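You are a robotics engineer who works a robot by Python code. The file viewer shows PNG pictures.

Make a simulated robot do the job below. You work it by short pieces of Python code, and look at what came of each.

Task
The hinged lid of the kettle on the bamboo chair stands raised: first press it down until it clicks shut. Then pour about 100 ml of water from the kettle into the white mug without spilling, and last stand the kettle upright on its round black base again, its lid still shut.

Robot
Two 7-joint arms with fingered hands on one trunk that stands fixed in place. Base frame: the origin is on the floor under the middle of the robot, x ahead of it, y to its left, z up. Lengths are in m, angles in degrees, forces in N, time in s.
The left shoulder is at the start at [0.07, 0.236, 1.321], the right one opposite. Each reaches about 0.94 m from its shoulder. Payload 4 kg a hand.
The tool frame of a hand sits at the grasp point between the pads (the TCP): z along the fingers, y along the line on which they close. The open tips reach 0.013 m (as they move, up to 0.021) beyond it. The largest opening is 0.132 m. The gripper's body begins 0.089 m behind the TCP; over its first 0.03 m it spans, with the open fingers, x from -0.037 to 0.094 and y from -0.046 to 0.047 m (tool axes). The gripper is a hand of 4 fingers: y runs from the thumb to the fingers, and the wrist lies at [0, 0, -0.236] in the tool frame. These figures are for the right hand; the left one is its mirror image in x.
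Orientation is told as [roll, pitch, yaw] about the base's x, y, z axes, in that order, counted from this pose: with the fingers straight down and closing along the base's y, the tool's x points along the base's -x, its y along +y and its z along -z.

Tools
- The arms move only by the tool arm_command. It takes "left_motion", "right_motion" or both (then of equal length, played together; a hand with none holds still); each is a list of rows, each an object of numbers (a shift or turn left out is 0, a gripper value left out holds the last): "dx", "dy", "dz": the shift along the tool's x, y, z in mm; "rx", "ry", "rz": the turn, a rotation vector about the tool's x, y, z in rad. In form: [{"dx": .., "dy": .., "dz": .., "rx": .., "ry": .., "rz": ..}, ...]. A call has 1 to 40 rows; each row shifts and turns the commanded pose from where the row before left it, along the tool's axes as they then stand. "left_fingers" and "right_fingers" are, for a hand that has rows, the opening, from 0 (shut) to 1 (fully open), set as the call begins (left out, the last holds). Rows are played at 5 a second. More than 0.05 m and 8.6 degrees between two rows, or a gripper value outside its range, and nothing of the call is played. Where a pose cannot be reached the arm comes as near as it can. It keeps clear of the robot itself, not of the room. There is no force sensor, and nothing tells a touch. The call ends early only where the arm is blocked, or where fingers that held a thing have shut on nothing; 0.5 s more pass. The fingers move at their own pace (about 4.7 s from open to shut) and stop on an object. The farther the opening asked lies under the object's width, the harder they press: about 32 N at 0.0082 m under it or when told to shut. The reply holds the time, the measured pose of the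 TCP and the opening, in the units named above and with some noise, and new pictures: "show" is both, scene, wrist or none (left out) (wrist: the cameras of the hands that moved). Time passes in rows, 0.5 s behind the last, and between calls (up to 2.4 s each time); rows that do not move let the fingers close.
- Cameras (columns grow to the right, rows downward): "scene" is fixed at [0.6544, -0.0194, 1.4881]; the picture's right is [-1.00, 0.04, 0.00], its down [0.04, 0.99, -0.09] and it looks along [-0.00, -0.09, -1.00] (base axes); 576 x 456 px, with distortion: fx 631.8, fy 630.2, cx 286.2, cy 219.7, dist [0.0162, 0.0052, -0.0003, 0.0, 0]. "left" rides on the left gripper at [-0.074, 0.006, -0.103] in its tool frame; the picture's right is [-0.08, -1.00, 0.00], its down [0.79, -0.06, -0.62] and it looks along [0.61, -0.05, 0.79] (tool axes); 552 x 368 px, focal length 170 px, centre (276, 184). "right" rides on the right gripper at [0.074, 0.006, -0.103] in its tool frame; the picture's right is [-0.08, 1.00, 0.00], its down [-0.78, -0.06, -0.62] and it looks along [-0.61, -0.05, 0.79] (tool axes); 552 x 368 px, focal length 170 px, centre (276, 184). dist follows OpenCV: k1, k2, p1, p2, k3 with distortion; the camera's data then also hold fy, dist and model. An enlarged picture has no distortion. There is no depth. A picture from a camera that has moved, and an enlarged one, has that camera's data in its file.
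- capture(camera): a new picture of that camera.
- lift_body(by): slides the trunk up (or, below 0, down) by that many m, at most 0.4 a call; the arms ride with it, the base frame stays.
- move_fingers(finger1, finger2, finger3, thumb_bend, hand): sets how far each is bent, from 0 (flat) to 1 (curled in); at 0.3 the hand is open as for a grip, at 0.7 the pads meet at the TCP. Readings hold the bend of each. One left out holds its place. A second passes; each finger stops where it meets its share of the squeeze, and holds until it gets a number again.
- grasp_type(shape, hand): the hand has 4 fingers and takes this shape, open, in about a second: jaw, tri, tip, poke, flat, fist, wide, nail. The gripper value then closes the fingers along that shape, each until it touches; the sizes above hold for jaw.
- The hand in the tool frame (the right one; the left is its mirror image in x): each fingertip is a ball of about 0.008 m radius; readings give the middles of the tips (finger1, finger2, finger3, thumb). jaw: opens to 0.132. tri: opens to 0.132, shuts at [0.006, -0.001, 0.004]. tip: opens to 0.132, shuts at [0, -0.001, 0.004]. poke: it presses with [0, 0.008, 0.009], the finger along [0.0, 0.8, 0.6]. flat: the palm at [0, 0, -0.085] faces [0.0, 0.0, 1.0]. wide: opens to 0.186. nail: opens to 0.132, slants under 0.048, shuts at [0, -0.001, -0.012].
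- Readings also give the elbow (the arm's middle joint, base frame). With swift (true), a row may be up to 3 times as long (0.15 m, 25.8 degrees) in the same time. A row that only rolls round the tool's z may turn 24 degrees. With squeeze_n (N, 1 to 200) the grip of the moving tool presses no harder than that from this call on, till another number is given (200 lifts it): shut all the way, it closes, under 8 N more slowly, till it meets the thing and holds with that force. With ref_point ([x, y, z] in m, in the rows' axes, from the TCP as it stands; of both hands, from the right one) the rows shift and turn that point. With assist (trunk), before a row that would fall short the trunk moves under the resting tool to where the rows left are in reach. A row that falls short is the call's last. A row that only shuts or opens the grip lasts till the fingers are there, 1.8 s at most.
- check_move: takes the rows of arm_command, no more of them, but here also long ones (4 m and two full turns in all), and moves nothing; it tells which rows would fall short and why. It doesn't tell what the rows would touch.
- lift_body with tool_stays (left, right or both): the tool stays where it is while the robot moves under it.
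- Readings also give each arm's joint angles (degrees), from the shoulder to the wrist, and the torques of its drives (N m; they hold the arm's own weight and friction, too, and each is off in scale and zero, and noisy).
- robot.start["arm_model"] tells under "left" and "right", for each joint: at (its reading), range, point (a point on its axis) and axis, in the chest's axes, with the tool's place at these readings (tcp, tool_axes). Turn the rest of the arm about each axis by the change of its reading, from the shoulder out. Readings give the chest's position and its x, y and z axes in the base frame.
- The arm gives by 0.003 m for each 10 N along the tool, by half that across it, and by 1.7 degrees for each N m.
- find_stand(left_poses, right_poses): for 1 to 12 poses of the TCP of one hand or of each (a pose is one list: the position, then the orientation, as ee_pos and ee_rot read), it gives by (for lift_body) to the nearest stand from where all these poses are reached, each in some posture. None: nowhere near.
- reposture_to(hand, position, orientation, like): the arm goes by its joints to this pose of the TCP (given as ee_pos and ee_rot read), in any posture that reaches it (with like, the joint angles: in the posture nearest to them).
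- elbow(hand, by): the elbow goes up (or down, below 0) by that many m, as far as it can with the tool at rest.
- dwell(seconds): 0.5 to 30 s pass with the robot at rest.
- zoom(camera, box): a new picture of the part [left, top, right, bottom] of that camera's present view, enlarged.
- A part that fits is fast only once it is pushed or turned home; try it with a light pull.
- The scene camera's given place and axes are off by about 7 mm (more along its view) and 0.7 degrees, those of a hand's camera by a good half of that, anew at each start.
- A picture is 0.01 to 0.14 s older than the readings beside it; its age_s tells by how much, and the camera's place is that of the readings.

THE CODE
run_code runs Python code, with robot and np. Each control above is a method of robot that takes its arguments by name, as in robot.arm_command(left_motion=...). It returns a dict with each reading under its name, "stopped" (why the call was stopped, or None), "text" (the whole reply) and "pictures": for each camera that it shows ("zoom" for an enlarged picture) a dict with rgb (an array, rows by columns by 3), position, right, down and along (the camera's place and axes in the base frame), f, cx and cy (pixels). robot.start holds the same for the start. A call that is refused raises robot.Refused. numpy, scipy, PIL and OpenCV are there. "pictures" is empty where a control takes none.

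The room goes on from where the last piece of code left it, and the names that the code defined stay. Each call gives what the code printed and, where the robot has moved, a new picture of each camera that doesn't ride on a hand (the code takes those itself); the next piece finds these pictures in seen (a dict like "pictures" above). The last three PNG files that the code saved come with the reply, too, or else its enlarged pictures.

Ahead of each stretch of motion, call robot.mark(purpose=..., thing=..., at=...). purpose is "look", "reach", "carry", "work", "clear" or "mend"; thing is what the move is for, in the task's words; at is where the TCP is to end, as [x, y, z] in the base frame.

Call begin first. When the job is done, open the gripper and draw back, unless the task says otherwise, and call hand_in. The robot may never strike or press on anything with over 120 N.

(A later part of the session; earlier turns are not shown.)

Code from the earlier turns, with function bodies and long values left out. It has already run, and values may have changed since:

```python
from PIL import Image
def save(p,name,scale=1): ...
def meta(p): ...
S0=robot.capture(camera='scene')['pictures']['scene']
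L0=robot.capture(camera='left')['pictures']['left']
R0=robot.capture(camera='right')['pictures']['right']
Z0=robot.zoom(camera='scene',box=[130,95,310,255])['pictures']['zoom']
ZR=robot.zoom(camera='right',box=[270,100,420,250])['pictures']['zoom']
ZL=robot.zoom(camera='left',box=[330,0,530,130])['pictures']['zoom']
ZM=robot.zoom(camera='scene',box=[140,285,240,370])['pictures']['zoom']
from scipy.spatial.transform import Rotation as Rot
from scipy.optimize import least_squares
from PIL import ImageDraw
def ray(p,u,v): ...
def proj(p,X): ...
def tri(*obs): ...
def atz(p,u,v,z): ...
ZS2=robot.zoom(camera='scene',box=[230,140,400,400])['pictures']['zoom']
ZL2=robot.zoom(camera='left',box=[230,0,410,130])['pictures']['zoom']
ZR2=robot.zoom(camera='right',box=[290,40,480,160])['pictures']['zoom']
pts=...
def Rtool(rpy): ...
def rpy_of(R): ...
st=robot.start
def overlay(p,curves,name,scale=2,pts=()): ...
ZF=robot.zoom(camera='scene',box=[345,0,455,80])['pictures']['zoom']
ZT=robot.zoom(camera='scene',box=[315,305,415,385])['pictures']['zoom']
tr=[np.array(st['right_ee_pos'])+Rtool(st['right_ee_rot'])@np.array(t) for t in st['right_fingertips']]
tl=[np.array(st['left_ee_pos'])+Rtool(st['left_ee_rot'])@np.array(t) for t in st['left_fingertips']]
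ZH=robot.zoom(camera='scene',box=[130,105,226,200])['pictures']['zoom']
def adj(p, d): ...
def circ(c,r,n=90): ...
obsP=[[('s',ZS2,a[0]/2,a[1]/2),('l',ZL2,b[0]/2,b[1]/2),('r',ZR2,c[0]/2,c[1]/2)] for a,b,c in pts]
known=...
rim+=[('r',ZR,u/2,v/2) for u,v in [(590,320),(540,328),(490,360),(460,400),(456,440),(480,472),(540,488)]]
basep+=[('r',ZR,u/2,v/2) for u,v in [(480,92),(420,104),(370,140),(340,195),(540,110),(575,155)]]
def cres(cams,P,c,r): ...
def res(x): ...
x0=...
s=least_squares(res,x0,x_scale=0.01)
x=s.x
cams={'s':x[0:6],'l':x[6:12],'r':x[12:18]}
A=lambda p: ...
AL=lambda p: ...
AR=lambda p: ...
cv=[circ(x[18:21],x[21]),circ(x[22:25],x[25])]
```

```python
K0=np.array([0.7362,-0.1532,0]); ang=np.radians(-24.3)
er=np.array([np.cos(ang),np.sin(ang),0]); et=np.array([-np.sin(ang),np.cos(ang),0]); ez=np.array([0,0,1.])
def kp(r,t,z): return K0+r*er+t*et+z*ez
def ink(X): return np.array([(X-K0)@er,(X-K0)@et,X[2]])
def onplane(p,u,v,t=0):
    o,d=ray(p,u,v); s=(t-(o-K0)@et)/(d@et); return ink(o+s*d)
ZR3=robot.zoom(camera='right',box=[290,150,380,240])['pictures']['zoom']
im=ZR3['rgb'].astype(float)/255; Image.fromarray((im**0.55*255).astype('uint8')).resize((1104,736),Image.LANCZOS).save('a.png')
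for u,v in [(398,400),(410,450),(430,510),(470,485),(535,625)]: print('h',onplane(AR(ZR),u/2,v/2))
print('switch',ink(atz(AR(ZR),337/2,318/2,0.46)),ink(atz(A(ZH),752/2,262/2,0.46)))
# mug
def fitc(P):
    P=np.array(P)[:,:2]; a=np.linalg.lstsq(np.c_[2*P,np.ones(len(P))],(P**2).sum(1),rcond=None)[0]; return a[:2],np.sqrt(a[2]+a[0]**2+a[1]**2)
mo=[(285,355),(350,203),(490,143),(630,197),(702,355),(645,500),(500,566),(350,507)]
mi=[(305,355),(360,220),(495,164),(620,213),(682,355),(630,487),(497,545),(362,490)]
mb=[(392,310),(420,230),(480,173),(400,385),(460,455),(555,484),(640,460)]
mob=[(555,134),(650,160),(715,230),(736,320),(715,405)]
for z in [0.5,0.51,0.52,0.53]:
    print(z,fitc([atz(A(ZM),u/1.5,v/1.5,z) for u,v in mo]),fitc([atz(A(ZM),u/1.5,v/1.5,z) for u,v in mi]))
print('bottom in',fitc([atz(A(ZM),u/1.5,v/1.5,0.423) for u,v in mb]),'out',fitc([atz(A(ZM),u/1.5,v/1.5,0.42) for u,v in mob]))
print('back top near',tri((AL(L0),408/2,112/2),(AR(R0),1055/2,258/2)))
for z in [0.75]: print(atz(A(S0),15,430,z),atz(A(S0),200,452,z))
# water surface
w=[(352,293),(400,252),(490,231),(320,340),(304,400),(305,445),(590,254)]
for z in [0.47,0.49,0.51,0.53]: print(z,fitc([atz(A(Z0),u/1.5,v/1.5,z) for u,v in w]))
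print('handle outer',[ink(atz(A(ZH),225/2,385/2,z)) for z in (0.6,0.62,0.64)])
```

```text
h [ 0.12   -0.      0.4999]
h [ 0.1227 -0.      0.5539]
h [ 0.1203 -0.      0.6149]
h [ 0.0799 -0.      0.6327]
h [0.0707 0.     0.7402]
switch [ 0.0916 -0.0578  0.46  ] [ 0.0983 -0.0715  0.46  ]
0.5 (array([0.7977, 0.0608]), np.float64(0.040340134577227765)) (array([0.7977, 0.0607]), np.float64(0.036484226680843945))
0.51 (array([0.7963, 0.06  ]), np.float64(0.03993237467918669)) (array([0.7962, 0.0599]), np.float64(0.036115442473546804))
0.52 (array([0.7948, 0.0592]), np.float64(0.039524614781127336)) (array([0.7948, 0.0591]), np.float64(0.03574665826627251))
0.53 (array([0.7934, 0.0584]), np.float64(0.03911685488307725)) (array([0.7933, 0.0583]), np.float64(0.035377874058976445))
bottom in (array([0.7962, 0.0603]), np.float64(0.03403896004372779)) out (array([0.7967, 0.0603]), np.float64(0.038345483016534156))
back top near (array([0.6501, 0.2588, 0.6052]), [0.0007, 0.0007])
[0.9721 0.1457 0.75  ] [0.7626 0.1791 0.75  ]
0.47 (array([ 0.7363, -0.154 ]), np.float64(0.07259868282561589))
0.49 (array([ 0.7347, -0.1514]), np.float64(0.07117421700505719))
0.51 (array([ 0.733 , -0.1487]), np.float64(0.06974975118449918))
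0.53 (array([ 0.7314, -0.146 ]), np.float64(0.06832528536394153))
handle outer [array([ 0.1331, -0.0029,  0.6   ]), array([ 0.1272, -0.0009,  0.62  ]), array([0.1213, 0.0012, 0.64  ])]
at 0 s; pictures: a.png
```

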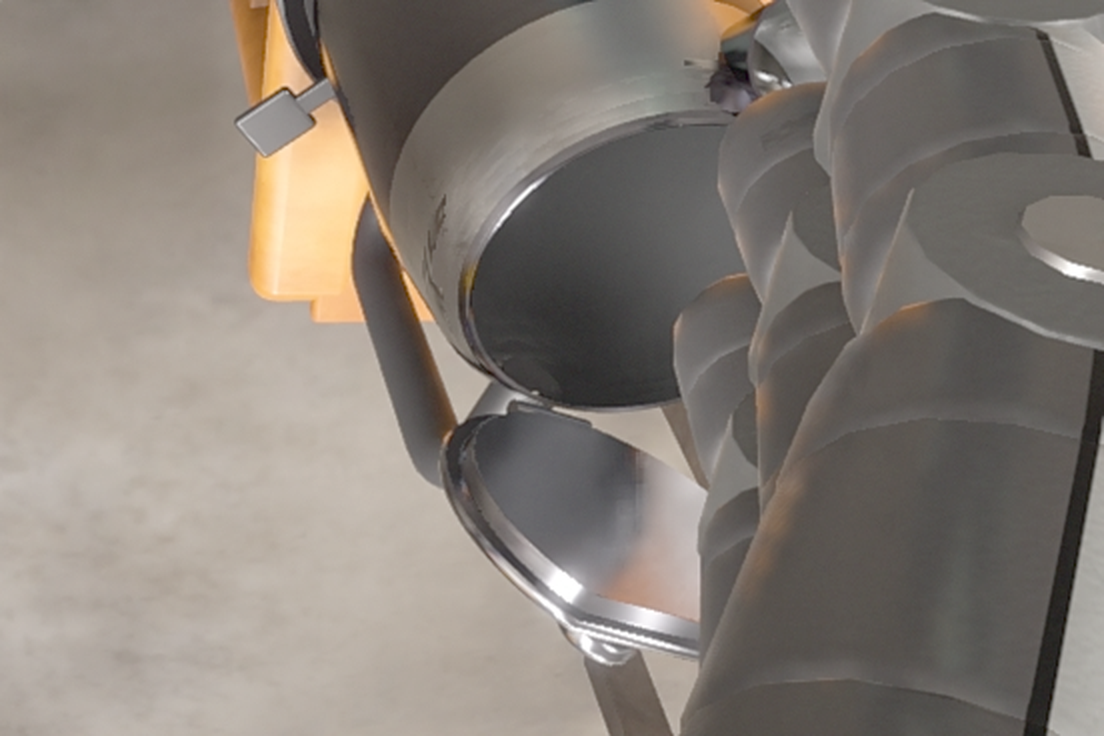

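```python
Rr=Rtool(st['right_ee_rot']);pr=np.array(st['right_ee_pos'])
def toolx(p,u,v,xx,pr,Rr):
    o,d=ray(p,u,v);o=Rr.T@(o-pr);d=Rr.T@d;return o+d*(xx-o[0])/d[0]
for nm,u,v,xx in [('f dist',780,293,.034),('f mid',803,360,.035),('t dist',335,380,.012),('t mid',324,450,.013),('f tip',750,285,.023),('t tip',358,362,0)]:
    print(nm,toolx(R0,u/2,v/2,xx,pr,Rr),toolx(AR(R0),u/2,v/2,xx,pr,Rr))
# silhouette rays -> radius at the closest approach to axis
def sil(p,u,v,c=K0):
    o,d=ray(p,u,v); s=((c-o)[:2]@d[:2])/(d[:2]@d[:2]); X=o+s*d; return round(float(np.linalg.norm((X-c)[:2])),4),round(float(X[2]),4)
print([sil(AR(ZR),u/2,v/2) for u,v in [(365,275),(380,318),(398,365),(420,413),(445,455),(585,192),(605,217),(625,243)]])
print([sil(AL(ZL),u/2,v/2) for u,v in [(330,367),(390,369),(560,364),(620,355),(680,333)]])
# band's lower edge
band=[('l',ZL,u/2,v/2) for u,v in [(420,10),(385,100),(364,210),(372,285),(400,335)]]+[('r',ZR,u/2,v/2) for u,v in [(600,248),(550,241),(490,259),(440,298),(410,350)]]
s2=least_squares(lambda y:cres(cams,band,K0+ez*y[0],y[1]),[.58,.07]);print('band',s2.x,s2.fun)
foot=[('l',ZL,u/2,v/2) for u,v in [(240,30),(205,100),(183,200),(188,280),(225,335)]]+[('r',ZR,u/2,v/2) for u,v in [(540,150),(490,135),(430,150),(385,190)]]
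s2=least_squares(lambda y:cres(cams,foot,K0+ez*y[0],y[1]),[.45,.07]);print('foot',s2.x,s2.fun)
AM=st['arm_model']
def fk(h,q,chest,full=False):
    m=AM[h];R=np.eye(3);t=np.zeros(3);P=[]
    for i in range(7):
        a=np.array(m['axis'][i]);a=a/np.linalg.norm(a);p=np.array(m['point'][i]);P.append(R@p+t+chest)
        Ri=Rot.from_rotvec(a*np.radians(q[i]-m['at'][i])).as_matrix();t=t+R@(p-Ri@p);R=R@Ri
    T=R@np.array(m['tcp'])+t+chest;RT=R@np.array(m['tool_axes']).T
    return (T,RT,np.array(P)) if full else (T,RT)
def ik(h,p,R,chest,q0,w=0.0003):
    rg=np.array(AM[h]['range']);q0=np.clip(q0,rg[:,0]+.1,rg[:,1]-.1)
    def f(q):
        T,RT=fk(h,q,chest);return np.r_[(T-p)*10,Rot.from_matrix(RT@R.T).as_rotvec()*2,w*(q-q0)]
    s=least_squares(f,q0,bounds=(rg[:,0],rg[:,1]));return s.x,np.linalg.norm(s.fun[:6])
def Rside(az,pitch=0,roll=0):
    a,b=np.radians([az,pitch]);z=np.array([np.cos(a)*np.cos(b),np.sin(a)*np.cos(b),-np.sin(b)]);y=np.array([np.sin(a),-np.cos(a),0]);
    return np.stack([np.cross(y,z),y,z],1)@Rot.from_euler('z',roll,degrees=True).as_matrix()
q0=np.array(st['right_joint angles'])
for dz in [-.35,-.4,-.45,-.5,-.55]:
    ch=np.array(st['chest position'])+[0,0,dz];print(dz);q=q0
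    for p,R in [(kp(.05,0,.78),Rside(50,40)),(kp(-.04,0,.68),Rside(50,40)),(kp(0,-.11,.55),Rside(60)),(kp(0,0,.55),Rside(60)),(np.array([.82,-.04,.62]),Rside(20)),(np.array([.82,-.04,.62]),Rside(20,0,-85))]:
        q,e=ik('right',p,R,ch,q);print('  ',q.round(0),round(e,3),fk('right',q,ch,True)[2][3])
```

```text
f dist [ 0.034   0.0569 -0.0255] [ 0.034   0.0634 -0.021 ]
f mid [ 0.035   0.0464 -0.0533] [ 0.035   0.0521 -0.0508]
t dist [ 0.012  -0.0693 -0.021 ] [ 0.012  -0.0704 -0.0182]
t mid [ 0.013  -0.0566 -0.0498] [ 0.013  -0.0571 -0.0484]
f tip [0.023  0.065  0.0019] [0.023  0.0712 0.007 ]
t tip [ 0.     -0.0793  0.0052] [ 0.     -0.0802  0.0085]
[(0.075, 0.4672), (0.0737, 0.5254), (0.0717, 0.5797), (0.068, 0.6274), (0.0625, 0.6643), (0.0722, 0.5105), (0.0715, 0.5446), (0.0705, 0.5759)]
[(0.074, 0.5163), (0.0721, 0.5587), (0.0653, 0.6443), (0.0618, 0.6652), (0.0558, 0.6807)]
band [0.609  0.0701] [ 0.001  -0.0003  0.0002  0.0009  0.0005 -0.0023  0.0001 -0.0001 -0.0011 -0.0006]
foot [0.4644 0.0721] [-0.0002 -0.0008 -0.0017  0.0012  0.0014 -0.0017  0.0001  0.0009  0.0005]
-0.35
   [ 69.  32. -39.  60. -71.  -7. 141.] 0.0 [ 0.3653 -0.4013  0.8881]
   [ 48.  38. -37.  86. -61. -13. 148.] 0.0 [ 0.3001 -0.4351  0.8019]
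   [ 44.  34. -61.  31. -21.  69. 125.] 0.002 [ 0.2929 -0.4054  0.764 ]
   [ 49.  21. -64.  22. -16.  64. 127.] 0.0 [ 0.3317 -0.3335  0.7627]
   [ 35.  10. -47.  59.  16.   2. 123.] 0.0 [ 0.2853 -0.2752  0.6998]
   [ 47.  16. -78.  56.  31.  -6.  63.] 0.0 [ 0.3249 -0.3036  0.7431]
-0.4
   [ 75.  32. -41.  59. -75.  -6. 145.] 0.0 [ 0.3729 -0.4003  0.869 ]
   [ 54.  39. -38.  88. -66. -12. 154.] 0.0 [ 0.3125 -0.4404  0.7773]
   [ 40.  40. -49.  46. -34.  58. 119.] 0.001 [ 0.2691 -0.4411  0.7224]
   [ 45.  29. -50.  42. -31.  51. 119.] 0.0 [ 0.3084 -0.3829  0.7139]
   [ 32.  10. -38.  68.   9.  -4. 116.] 0.0 [ 0.275  -0.2768  0.6422]
   [ 45.  20. -67.  67.  24. -10.  55.] 0.0 [ 0.3162 -0.3241  0.6908]
-0.45
   [ 82.  31. -43.  56. -78.  -5. 147.] 0.0 [ 0.3795 -0.3952  0.8533]
   [ 60.  40. -38.  89. -70. -11. 159.] 0.0 [ 0.3253 -0.4423  0.7548]
   [ 37.  43. -38.  56. -41.  50. 118.] 0.001 [ 0.2518 -0.459   0.6753]
   [ 42.  32. -40.  53. -38.  42. 119.] 0.0 [ 0.2935 -0.4039  0.6634]
   [ 32.  10. -33.  76.   5. -11. 114.] 0.0 [ 0.2756 -0.2784  0.5929]
   [ 45.  22. -62.  75.  20. -15.  52.] 0.0 [ 0.3167 -0.3381  0.6472]
-0.5
   [ 89.  29. -45.  51. -81.  -4. 148.] 0.0 [ 0.3844 -0.3852  0.8419]
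   [ 67.  40. -39.  88. -75.  -9. 164.] 0.0 [ 0.3379 -0.4411  0.7344]
   [ 35.  45. -29.  65. -45.  44. 121.] 0.0 [ 0.2409 -0.4701  0.6285]
   [ 41.  34. -33.  62. -42.  35. 121.] 0.0 [ 0.2854 -0.416   0.615 ]
   [ 34.  11. -32.  81.   3. -18. 114.] 0.0 [ 0.2843 -0.283   0.5502]
   [ 48.  24. -60.  81.  16. -21.  53.] 0.0 [ 0.324  -0.3506  0.6119]
-0.55
   [ 98.  26. -48.  42. -84.  -2. 146.] 0.0 [ 0.3861 -0.3681  0.8363]
   [ 74.  39. -40.  86. -79.  -7. 167.] 0.0 [ 0.3492 -0.437   0.7167]
   [ 35.  46. -23.  71. -49.  39. 125.] 0.0 [ 0.2364 -0.4773  0.5835]
   [ 41.  35. -28.  68. -45.  30. 125.] 0.0 [ 0.2835 -0.4235  0.5699]
   [ 37.  12. -31.  86.   0. -25. 117.] 0.0 [ 0.2985 -0.29    0.5135]
   [ 52.  26. -60.  85.  12. -26.  56.] 0.0 [ 0.3353 -0.3623  0.5838]
at 0 s; pictures: none, as the robot has not moved
```

```python
for h in ['left','right']:
    q=np.array(st[h+'_joint angles'])
    for dz in [0,-.1,-.2,-.3,-.4]:
        ch=np.array(st['chest position'])+[0,0,dz]
        q,e=ik(h,np.array(st[h+'_ee_pos']),Rtool(st[h+'_ee_rot']),ch,q);print(h,dz,q.round(0),round(e,3),fk(h,q,ch,True)[2][3])
P=lambda p,R:[float(v) for v in np.r_[p,rpy_of(R)]]
r=robot.find_stand(right_poses=[P(kp(.06,0,.78),Rside(60,55)),P(kp(-.045,0,.68),Rside(60,55)),P(kp(0,-.11,.55),Rside(60)),P(kp(0,-.02,.55),Rside(60)),P([.80,-.05,.62],Rside(20,0,-80))],left_poses=[[.66,.22,.74,0,-70,0]])
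print(r['text'])
# lid fit: disc hinged at (rh,zh), open by a
def lidc(rh,zh,a,r,off):
    a=np.radians(a);u=-er*np.cos(a)+ez*np.sin(a);n=er*np.sin(a)+ez*np.cos(a);c=kp(rh,0,zh)+u*rh+n*off;t=np.linspace(0,2*np.pi,91)
    return c+r*(np.outer(np.cos(t),u)+np.outer(np.sin(t),et))
cv=[lidc(.062,.663,70,.058,.001),lidc(.062,.663,70,.053,-.010),lidc(.062,.663,70,.013,.030)]
overlay(A(ZH),cv,'a.png',1.6);overlay(AR(ZR3),cv,'b.png')
```

```text
left 0 [  29.   -3.  -18.   84.   14. -114.   94.] 0.0 [0.2663 0.207  1.0339]
left -0.1 [  29.   -6.  -11.   96.    0. -115.  103.] 0.471 [0.2653 0.1919 0.9351]
left -0.2 [  32.   -7.  -11.  105.    0. -115.  103.] 0.941 [0.2781 0.189  0.8448]
left -0.3 [  38.   -8.  -10.  109.    0. -115.  103.] 1.359 [0.3063 0.1826 0.7697]
left -0.4 [  48.  -10.   -9.  106.    0. -115.  103.] 1.717 [0.3474 0.1731 0.7187]
right 0 [ 71.  48. -83.  86. -82. -12.  36.] 0.0 [ 0.3124 -0.4739  1.2443]
right -0.1 [ 93.  50. -98.  94. -84.   2.  43.] 0.0 [ 0.3152 -0.4831  1.2314]
right -0.2 [ 115.   48. -114.   96.  -84.   16.   46.] 0.0 [ 0.3041 -0.4745  1.2194]
right -0.3 [ 134.   42. -127.   93.  -84.   31.   43.] 0.0 [ 0.2817 -0.4467  1.2007]
right -0.4 [ 148.   30. -141.   84.  -84.   48.   34.] 0.0 [ 0.2549 -0.391   1.1729]
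code9:7: UserWarning: Gimbal lock detected. Setting third angle to zero since it is not possible to uniquely determine all angles.
  r=robot.find_stand(right_poses=[P(kp(.06,0,.78),Rside(60,55)),P(kp(-.045,0,.68),Rside(60,55)),P(kp(0,-.11,.55),Rside(60)),P(kp(0,-.02,.55),Rside(60)),P([.80,-.05,.62],Rside(20,0,-80))],left_poses=[[.66,.22,.74,0,-70,0]])
by: -0.4
at 0 s; pictures: scene, a.png, b.png
```

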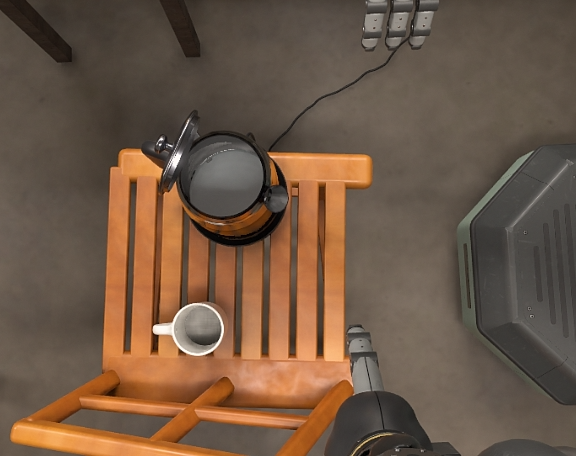

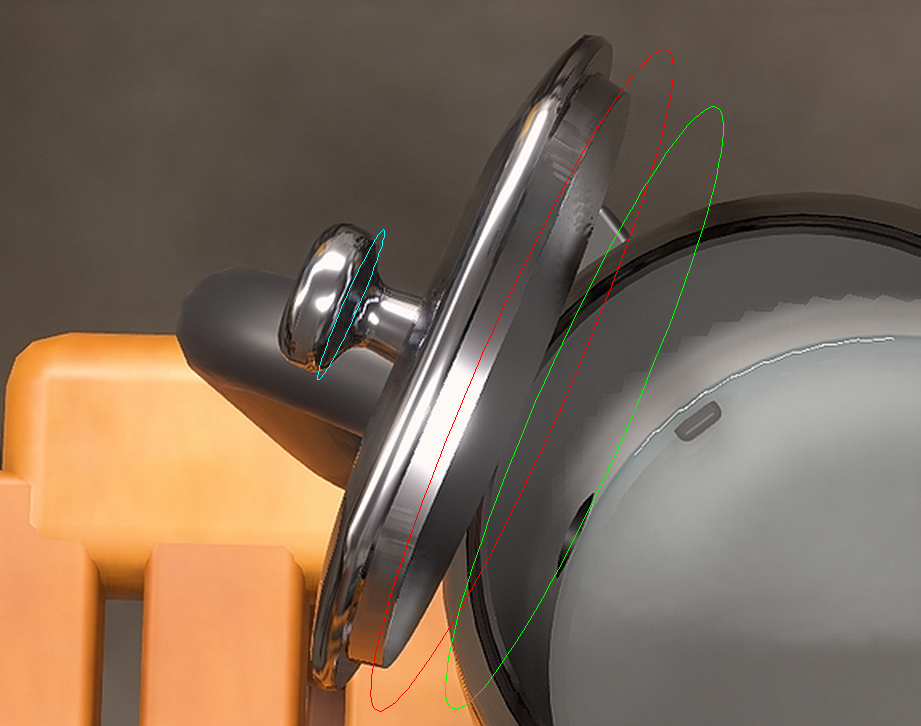

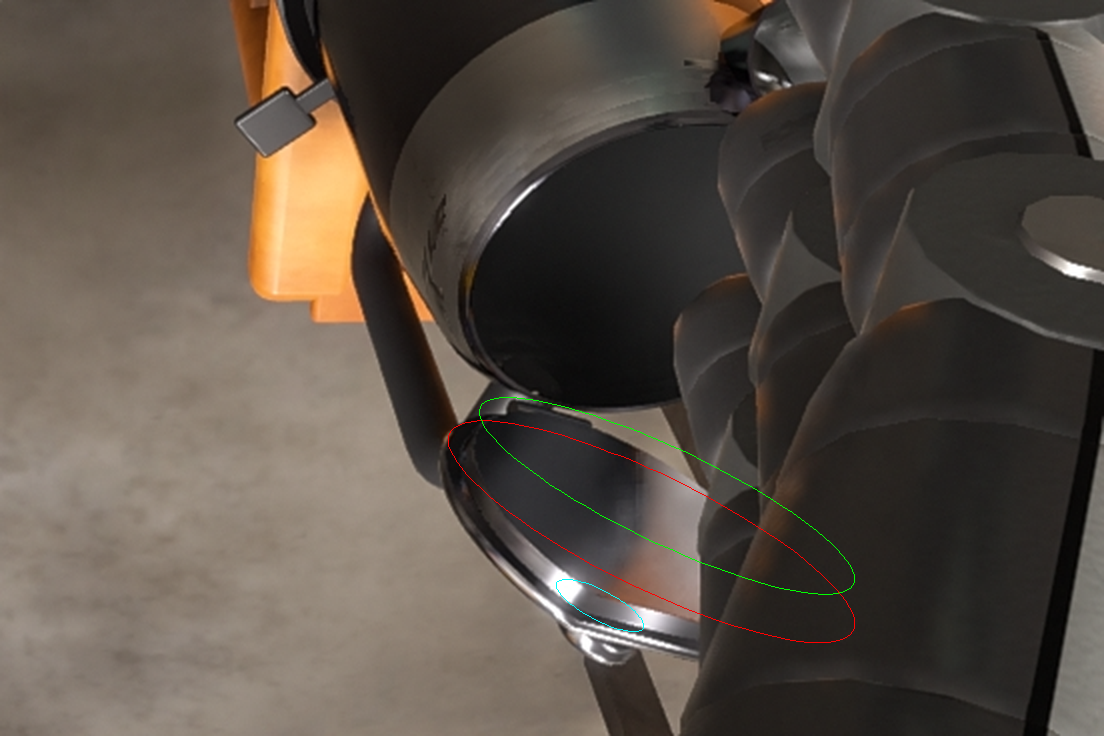

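```python
import warnings; warnings.filterwarnings('ignore')
from scipy.spatial.transform import Slerp
cv=[lidc(.060,.663,79,.058,.001),lidc(.060,.663,79,.053,-.006),lidc(.060,.663,79,.012,.024)]
overlay(A(ZH),cv,'a.png',1.4);overlay(AR(ZR3),cv,'b.png',1.6)
cmd={'left':(np.array(st['left_ee_pos']),Rtool([0,0,0])),'right':(np.array(st['right_ee_pos']),Rtool([0,0,0]))}
def rows_of(start,poses):
    p,R=start;out=[]
    for p2,R2 in poses:
        d=R.T@(p2-p)*1000;w=Rot.from_matrix(R.T@R2).as_rotvec()
        out.append(dict(zip(['dx','dy','dz','rx','ry','rz'],[float(v) for v in np.r_[d,w]])));p,R=p2,R2
    return out
def ease(n,k=0.7):
    s=np.arange(1,n+1)/n; return (1-k)*s+k*(0.5-0.5*np.cos(np.pi*s))
def line(a,b,n,k=0.7,via=None):
    sl=Slerp([0,1],Rot.from_matrix([a[1],b[1]]));out=[]
    for s in np.clip(ease(n,k),0,1):
        C=[a[0]]+([] if via is None else list(via))+[b[0]]
        while len(C)>1: C=[(1-s)*np.array(C[i])+s*np.array(C[i+1]) for i in range(len(C)-1)]
        out.append((C[0],sl(s).as_matrix()))
    return out
def mx(rows): return max(np.linalg.norm([r['dx'],r['dy'],r['dz']]) for r in rows),np.degrees(max(np.linalg.norm([r['rx'],r['ry'],r['rz']]) for r in rows))
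def rep(r,hs=('right',)):
    print('t',r['time'],'stopped',r['stopped'],'chest',r['chest position'])
    for h in hs: print({k[len(h)+1:]:v for k,v in r.items() if k.startswith(h+'_')})
def go(right=None,left=None,**kw):
    global last
    a={}
    if right: a['right_motion']=rows_of(cmd['right'],right)
    if left: a['left_motion']=rows_of(cmd['left'],left)
    last=robot.arm_command(**a,**kw)
    if right: cmd['right']=right[-1]
    if left: cmd['left']=left[-1]
    hs=[h for h,v in (('right',right),('left',left)) if v];rep(last,hs)
    for h in hs: print(h,'err mm',(np.array(last[h+'_ee_pos'])-cmd[h][0])*1000,'deg',np.degrees(Rot.from_matrix(Rtool(last[h+'_ee_rot'])@cmd[h][1].T).as_rotvec()))
    return last
Lpark=(np.array([.66,.23,.77]),Rtool([0,-65,0]))
Rpress=Rside(62,58)
R1=(np.array([.73,-.27,.85]),Rpress)
pl=line(cmd['left'],Lpark,22);prr=line(cmd['right'],R1,22)
print(mx(rows_of(cmd['right'],prr)))
print(robot.check_move(left_motion=rows_of(cmd['left'],pl),right_motion=rows_of(cmd['right'],prr))['text'])
for h,(p,R),q in [('left',Lpark,[20,5,0,70,0,-20,90]),('right',R1,[60,40,-60,60,-60,0,140])]:
    for dz in [0,-.2,-.4]:
        ch=np.array(st['chest position'])+[0,0,dz];q,e=ik(h,p,R,ch,np.array(q,float));print(h,dz,q.round(0),round(e,3),fk(h,q,ch,True)[2][3])
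```

```text
(np.float64(12.547736896034694), np.float64(7.65477050457789))
every row is in reach
left fingertips at the last pose, as now bent (base frame): [[0.674, 0.305, 0.789], [0.664, 0.305, 0.768], [0.655, 0.305, 0.747], [0.664, 0.155, 0.768]]
right fingertips at the last pose, as now bent (base frame): [[0.804, -0.285, 0.859], [0.795, -0.302, 0.847], [0.785, -0.319, 0.835], [0.663, -0.232, 0.848]]
left 0 [ -0.   1.  -2.  78.   2. -13.  91.] 0.0 [0.1011 0.2385 0.9735]
left -0.2 [ -1.   1.  -2. 111.   2. -46.  90.] 0.0 [0.0991 0.2401 0.7734]
left -0.4 [ 18.   2.  -3. 126.   2. -79.  91.] 0.0 [0.2076 0.247  0.6005]
right 0 [ 72.  25. -94.  27. -52.  30. 126.] 0.001 [ 0.3812 -0.3547  1.2183]
right -0.2 [ 89.  38. -88.  52. -69.  22. 136.] 0.0 [ 0.363  -0.4246  1.1193]
right -0.4 [ 113.   27. -106.   35.  -83.   42.  132.] 0.001 [ 0.3704 -0.3646  1.0431]
at 0 s; pictures: scene, a.png, b.png
```

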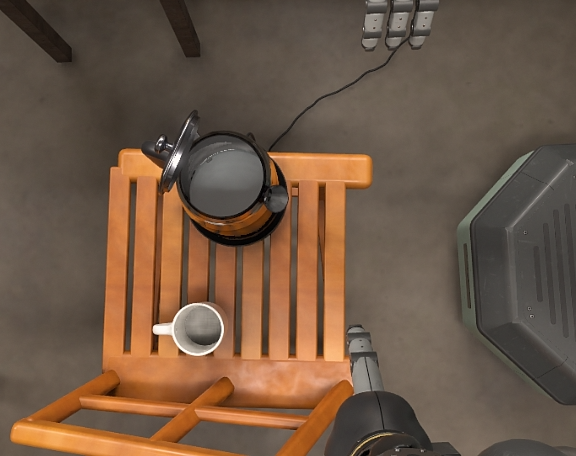

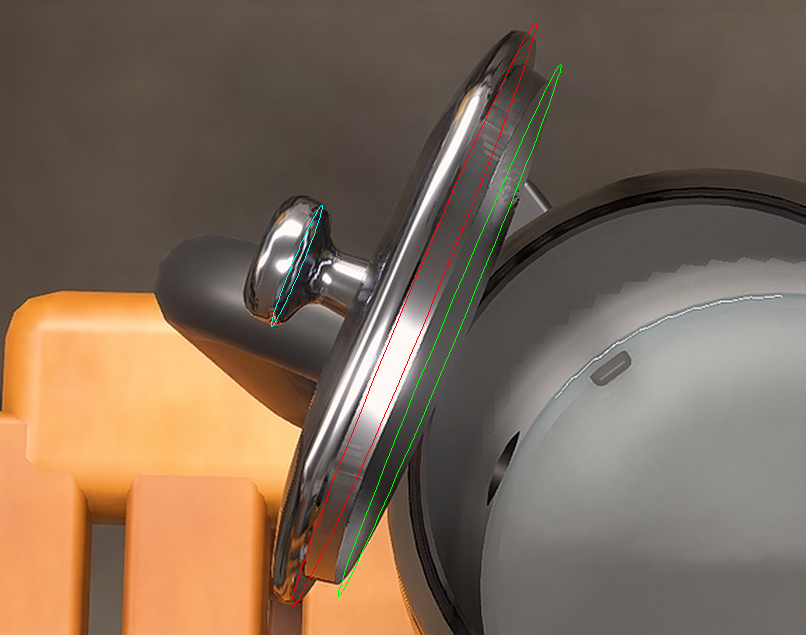

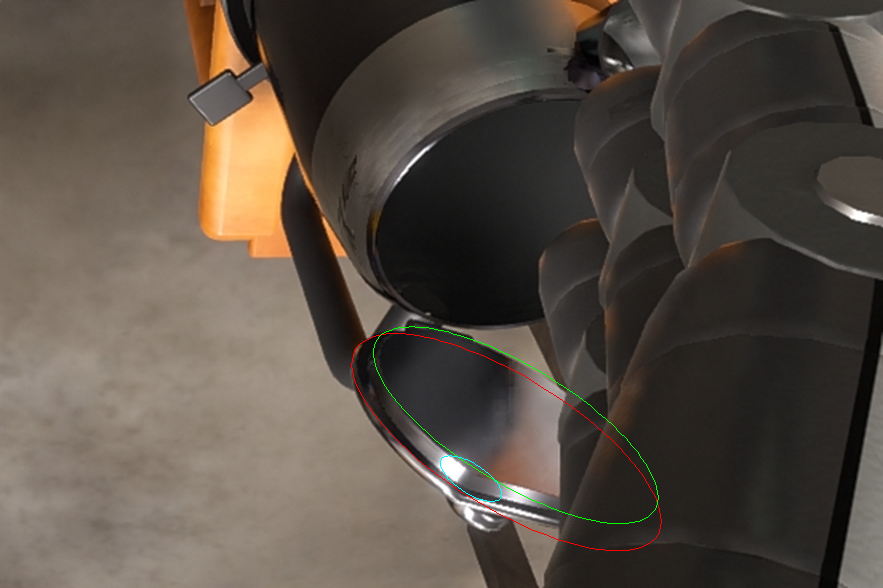

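```python
R1=(np.array([.73,-.26,.83]),Rside(45,48))
robot.mark(purpose='reach',thing='lid of the kettle',at=[float(v) for v in R1[0]])
r=robot.grasp_type(shape='wide',hand='right');rep(r)
RW=robot.capture(camera='right')['pictures']['right'];save(RW,'a.png',2)
ZF2=robot.zoom(camera='scene',box=[330,0,470,110])['pictures']['zoom'];save(ZF2,'b.png',1.5)
```

```text
t 0.9 stopped None chest [0.0053, -0.0009, 1.3207]
{'ee_pos': [0.542, -0.3174, 0.8882], 'ee_rot': [0.2, 0.2, 0.0], 'finger_gap': 0.1848, 'shape': 'wide', 'bend': [0.02, 0.02, 0.02, 0.0], 'fingertips': [[0.0225, 0.1024, -0.012], [0.0002, 0.1023, -0.0124], [-0.0231, 0.1019, -0.0117], [-0.0006, -0.101, -0.0144]], 'joint angles': [71.4, 48.8, -82.3, 87.0, -82.8, -11.8, 36.6], 'joint torques': [18.29, 2.19, 8.29, 2.16, 0.11, -0.03, 0.09], 'elbow': [0.3072, -0.4742, 1.2417]}
at 1 s; pictures: scene, a.png, b.png
```

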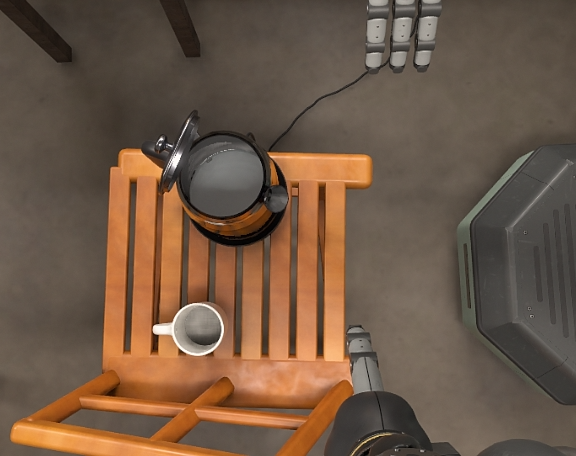

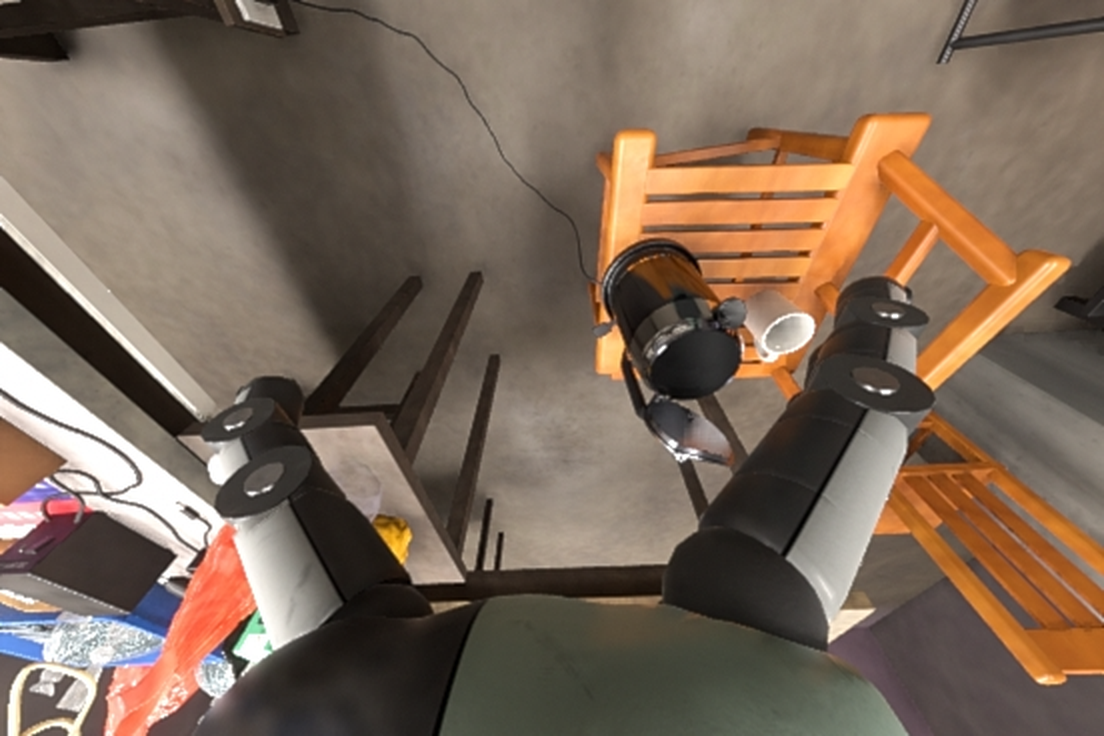

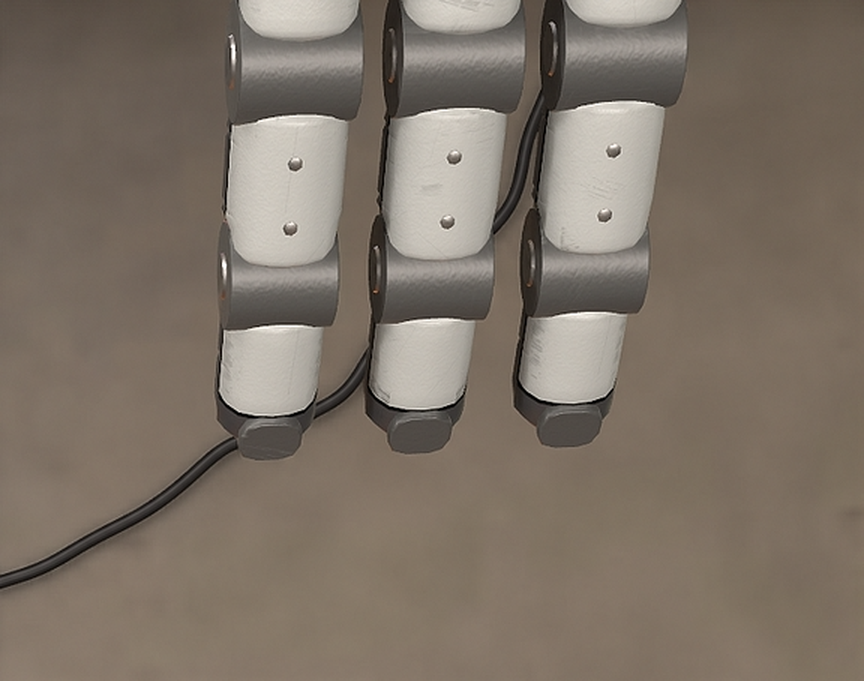

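```python
for nm,u,v,xx in [('f dist',888,314,.034),('f mid',874,380,.035),('t dist',236,418,.012),('t mid',261,479,.013)]:
    print(nm,toolx(RW,u/2,v/2,xx,pr,Rr),toolx(AR(RW),u/2,v/2,xx,pr,Rr))
ZRM=robot.zoom(camera='right',box=[335,132,425,194])['pictures']['zoom'];save(ZRM,'a.png',2)
pl=line(cmd['left'],Lpark,24);prr=line(cmd['right'],R1,24)
print(mx(rows_of(cmd['right'],prr)))
print(robot.check_move(left_motion=rows_of(cmd['left'],pl),right_motion=rows_of(cmd['right'],prr))['text'])
overlay(AR(ZRM),[circ([.7963,.060,.508],.040),circ([.7963,.060,.417],.038)],'a.png',2,[np.array([0.6508,-0.1135,0.6476])])
```

```text
f dist [ 0.034   0.0727 -0.0384] [ 0.034   0.0804 -0.0348]
f mid [ 0.035   0.0541 -0.0597] [ 0.035   0.0603 -0.0577]
t dist [ 0.012  -0.0904 -0.0356] [ 0.012  -0.0924 -0.0335]
t mid [ 0.013  -0.0671 -0.0572] [ 0.013  -0.0681 -0.0561]
(np.float64(11.938168968340282), np.float64(8.037284870492503))
every row is in reach
left fingertips at the last pose, as now bent (base frame): [[0.674, 0.304, 0.789], [0.664, 0.304, 0.768], [0.654, 0.304, 0.747], [0.663, 0.154, 0.768]]
right fingertips at the last pose, as now bent (base frame): [[0.807, -0.325, 0.855], [0.795, -0.337, 0.84], [0.783, -0.349, 0.825], [0.65, -0.195, 0.842]]
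at 1 s; pictures: scene, a.png
```

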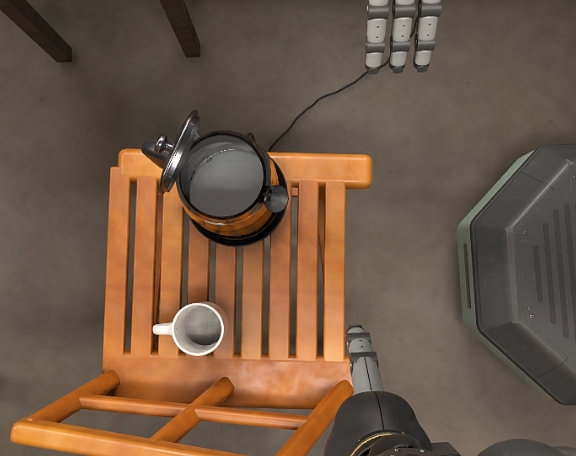

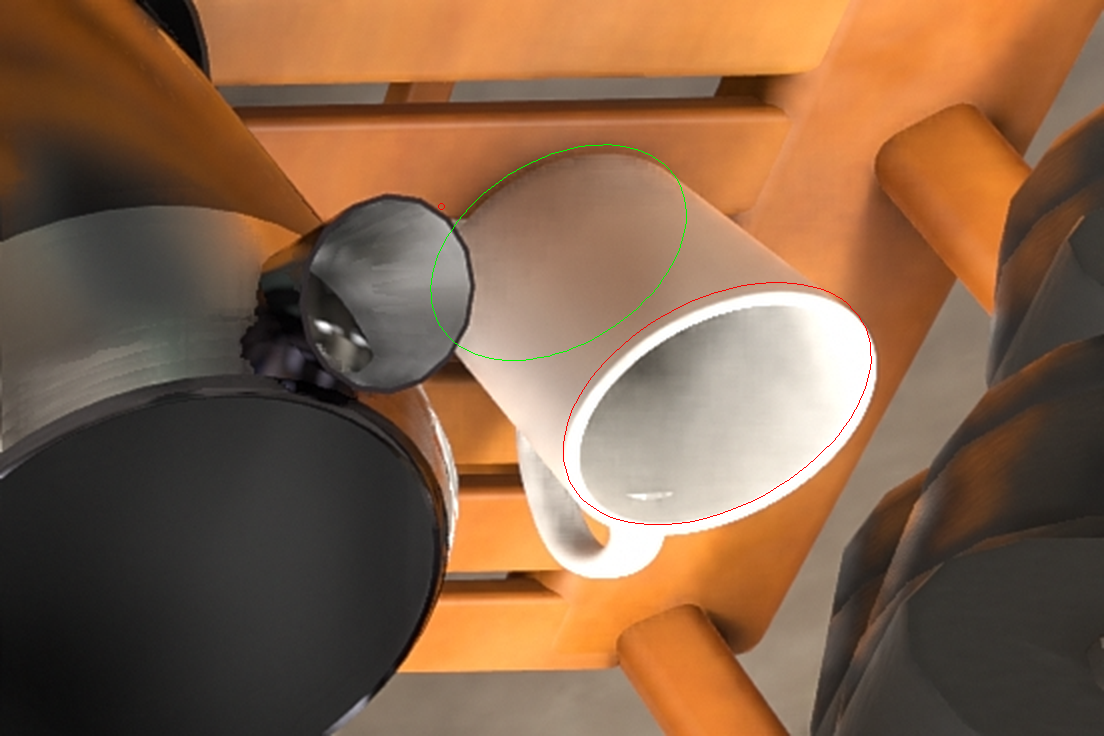

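```python
robot.mark(purpose='reach',thing='lid of the kettle',at=[float(v) for v in R1[0]])
r=go(right=prr,left=pl,right_fingers=0.0)
if not r['stopped']:
    r=robot.lift_body(by=-0.4,tool_stays='both');rep(r,('right','left'));last=r
R2=robot.capture(camera='right')['pictures']['right'];save(R2,'a.png',2)
L2=robot.capture(camera='left')['pictures']['left'];save(L2,'b.png',2)
```

```text
t 6.9 stopped None chest [0.0048, -0.0025, 1.3193]
{'ee_pos': [0.7284, -0.2602, 0.83], 'ee_rot': [-0.3, 42.1, -135.4], 'finger_gap': 0.0284, 'shape': 'wide', 'bend': [0.63, 0.63, 0.63, 0.59], 'fingertips': [[0.0226, 0.0191, 0.0058], [0.0005, 0.0187, 0.0061], [-0.023, 0.0187, 0.0048], [0.0002, -0.0289, 0.0036]], 'joint angles': [50.1, 37.1, -56.3, 53.2, -45.3, 2.5, 131.1], 'joint torques': [20.93, 4.88, 6.26, 4.36, 0.89, 0.53, -0.03], 'elbow': [0.306, -0.4258, 1.1482]}
{'ee_pos': [0.6594, 0.2299, 0.7694], 'ee_rot': [0.4, -65.0, -0.7], 'finger_gap': 0.132, 'shape': 'jaw', 'bend': [0.3, 0.3, 0.3, 0.3], 'fingertips': [[-0.0231, 0.0741, 0.0044], [-0.0002, 0.0744, 0.0056], [0.0233, 0.0736, 0.0054], [-0.0002, -0.0761, 0.0035]], 'joint angles': [-0.5, 2.8, -4.5, 79.1, 2.9, -13.4, 93.6], 'joint torques': [8.08, 1.29, 0.71, 9.92, 0.08, 0.83, 0.01], 'elbow': [0.0994, 0.2481, 0.9733]}
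right err mm [-1.6 -0.2  0. ] deg [ 0.2285  0.086  -0.1991]
left err mm [-0.6 -0.1 -0.6] deg [ 0.169  -0.001  -0.3375]
t 13.7 stopped None chest [0.0037, -0.0007, 0.9227]
{'ee_pos': [0.7286, -0.2592, 0.831], 'ee_rot': [-0.4, 42.1, -135.4], 'finger_gap': 0.0, 'shape': 'wide', 'bend': [0.72, 0.71, 0.72, 0.7], 'fingertips': [[0.0228, 0.0026, 0.0036], [-0.0001, 0.0064, 0.006], [-0.0226, 0.0016, 0.004], [0.0003, -0.0089, 0.0039]], 'joint angles': [85.9, 43.5, -49.9, 68.7, -84.3, -1.3, 158.0], 'joint torques': [20.68, -0.06, 7.25, 3.31, 1.38, 0.07, 0.05], 'elbow': [0.3416, -0.4558, 0.9245]}
{'ee_pos': [0.6596, 0.2299, 0.771], 'ee_rot': [0.4, -65.0, -0.6], 'finger_gap': 0.132, 'shape': 'jaw', 'bend': [0.3, 0.3, 0.3, 0.3], 'fingertips': [[-0.0231, 0.0741, 0.0044], [-0.0002, 0.0744, 0.0056], [0.0233, 0.0736, 0.0054], [-0.0002, -0.0761, 0.0035]], 'joint angles': [17.7, 1.6, -0.5, 126.2, -4.4, -78.6, 95.6], 'joint torques': [11.88, 0.78, 0.46, 7.2, 0.22, 0.88, 0.05], 'elbow': [0.2027, 0.246, 0.6008]}
at 14 s; pictures: scene, a.png, b.png
```

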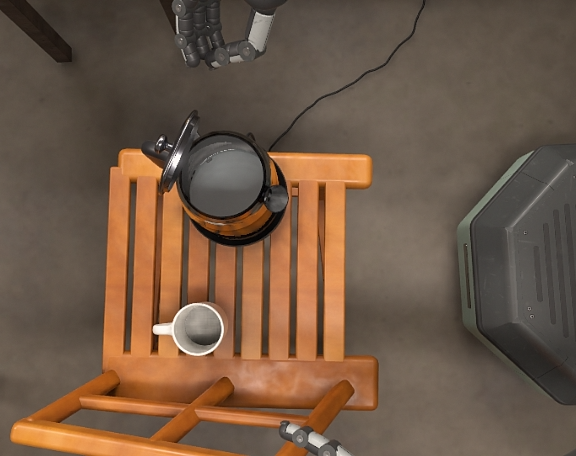

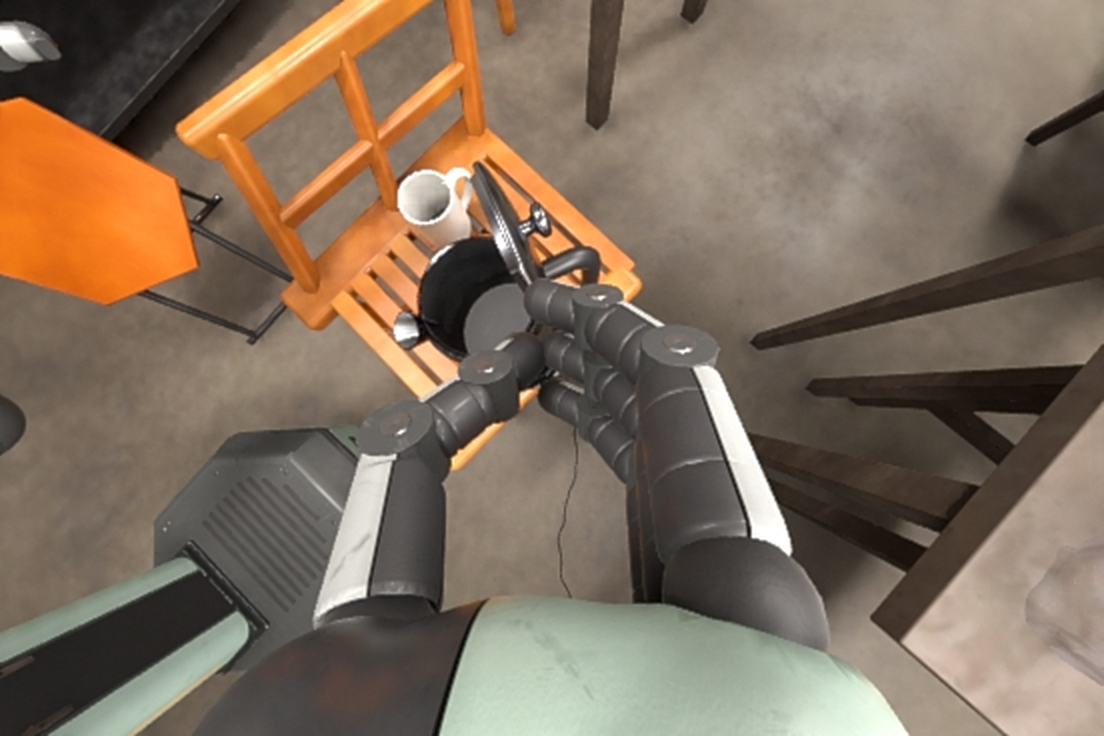

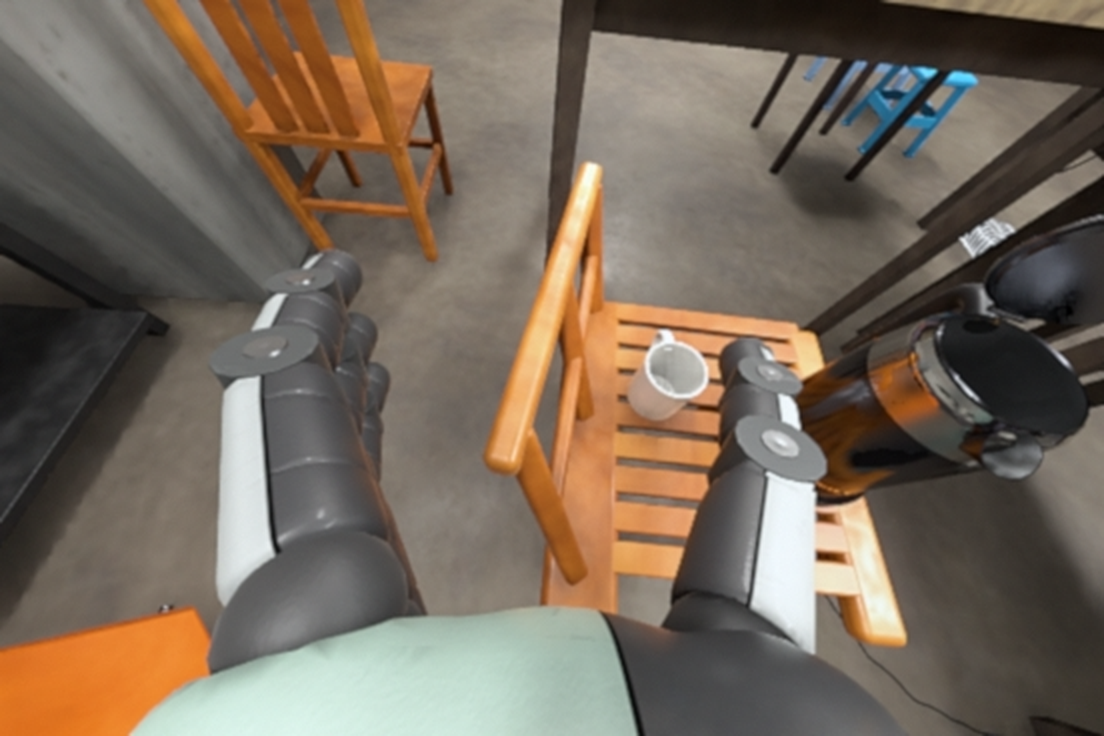

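```python
pr2=np.array(last['right_ee_pos']);Rr2=Rtool(last['right_ee_rot'])
for nm,u,v,xx in [('f dist',598,295,.034),('f mid',679,346,.035),('t dist',485,367,.012),('t mid',396,426,.013)]:
    print(nm,toolx(R2,u/2,v/2,xx,pr2,Rr2),toolx(AR(R2),u/2,v/2,xx,pr2,Rr2))
ZR4=robot.zoom(camera='right',box=[180,70,330,190])['pictures']['zoom']
ZL4=robot.zoom(camera='left',box=[400,100,552,260])['pictures']['zoom']
ZLM0=robot.zoom(camera='left',box=[290,156,382,217])['pictures']['zoom']
def gam(p,g=0.6):
    q=dict(p);q['rgb']=((p['rgb']/255.)**g*255).astype('uint8');return q
hd=np.array([kp(.07,0,.635),kp(.121,0,.625),kp(.121,0,.5),kp(.07,0,.49)])
cv=[lidc(.060,.663,79,.058,.001),circ(K0+ez*.659,.055),lidc(.060,.663,79,.012,.024),hd,circ(K0+ez*.609,.070),circ([.7965,.060,.511],.040)]
overlay(gam(AR(ZR4)),cv,'a.png',2,[np.array([0.6508,-0.1135,0.6476])]);overlay(gam(AL(ZL4)),cv,'b.png',2,[np.array([0.6508,-0.1135,0.6476])])
overlay(AL(ZLM0),[circ([.7965,.060,.511],.040),circ([.7965,.060,.423],.034),circ([.7965,.060,.417],.038)],'c.png',2)
```

```text
f dist [ 0.034   0.0169 -0.0249] [ 0.034   0.02   -0.0199]
f mid [ 0.035   0.0297 -0.0508] [ 0.035   0.0338 -0.0478]
t dist [ 0.012  -0.017  -0.0234] [ 0.012  -0.0158 -0.0206]
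t mid [ 0.013  -0.0358 -0.0469] [ 0.013  -0.0355 -0.0452]
at 14 s; pictures: a.png, b.png, c.png
```

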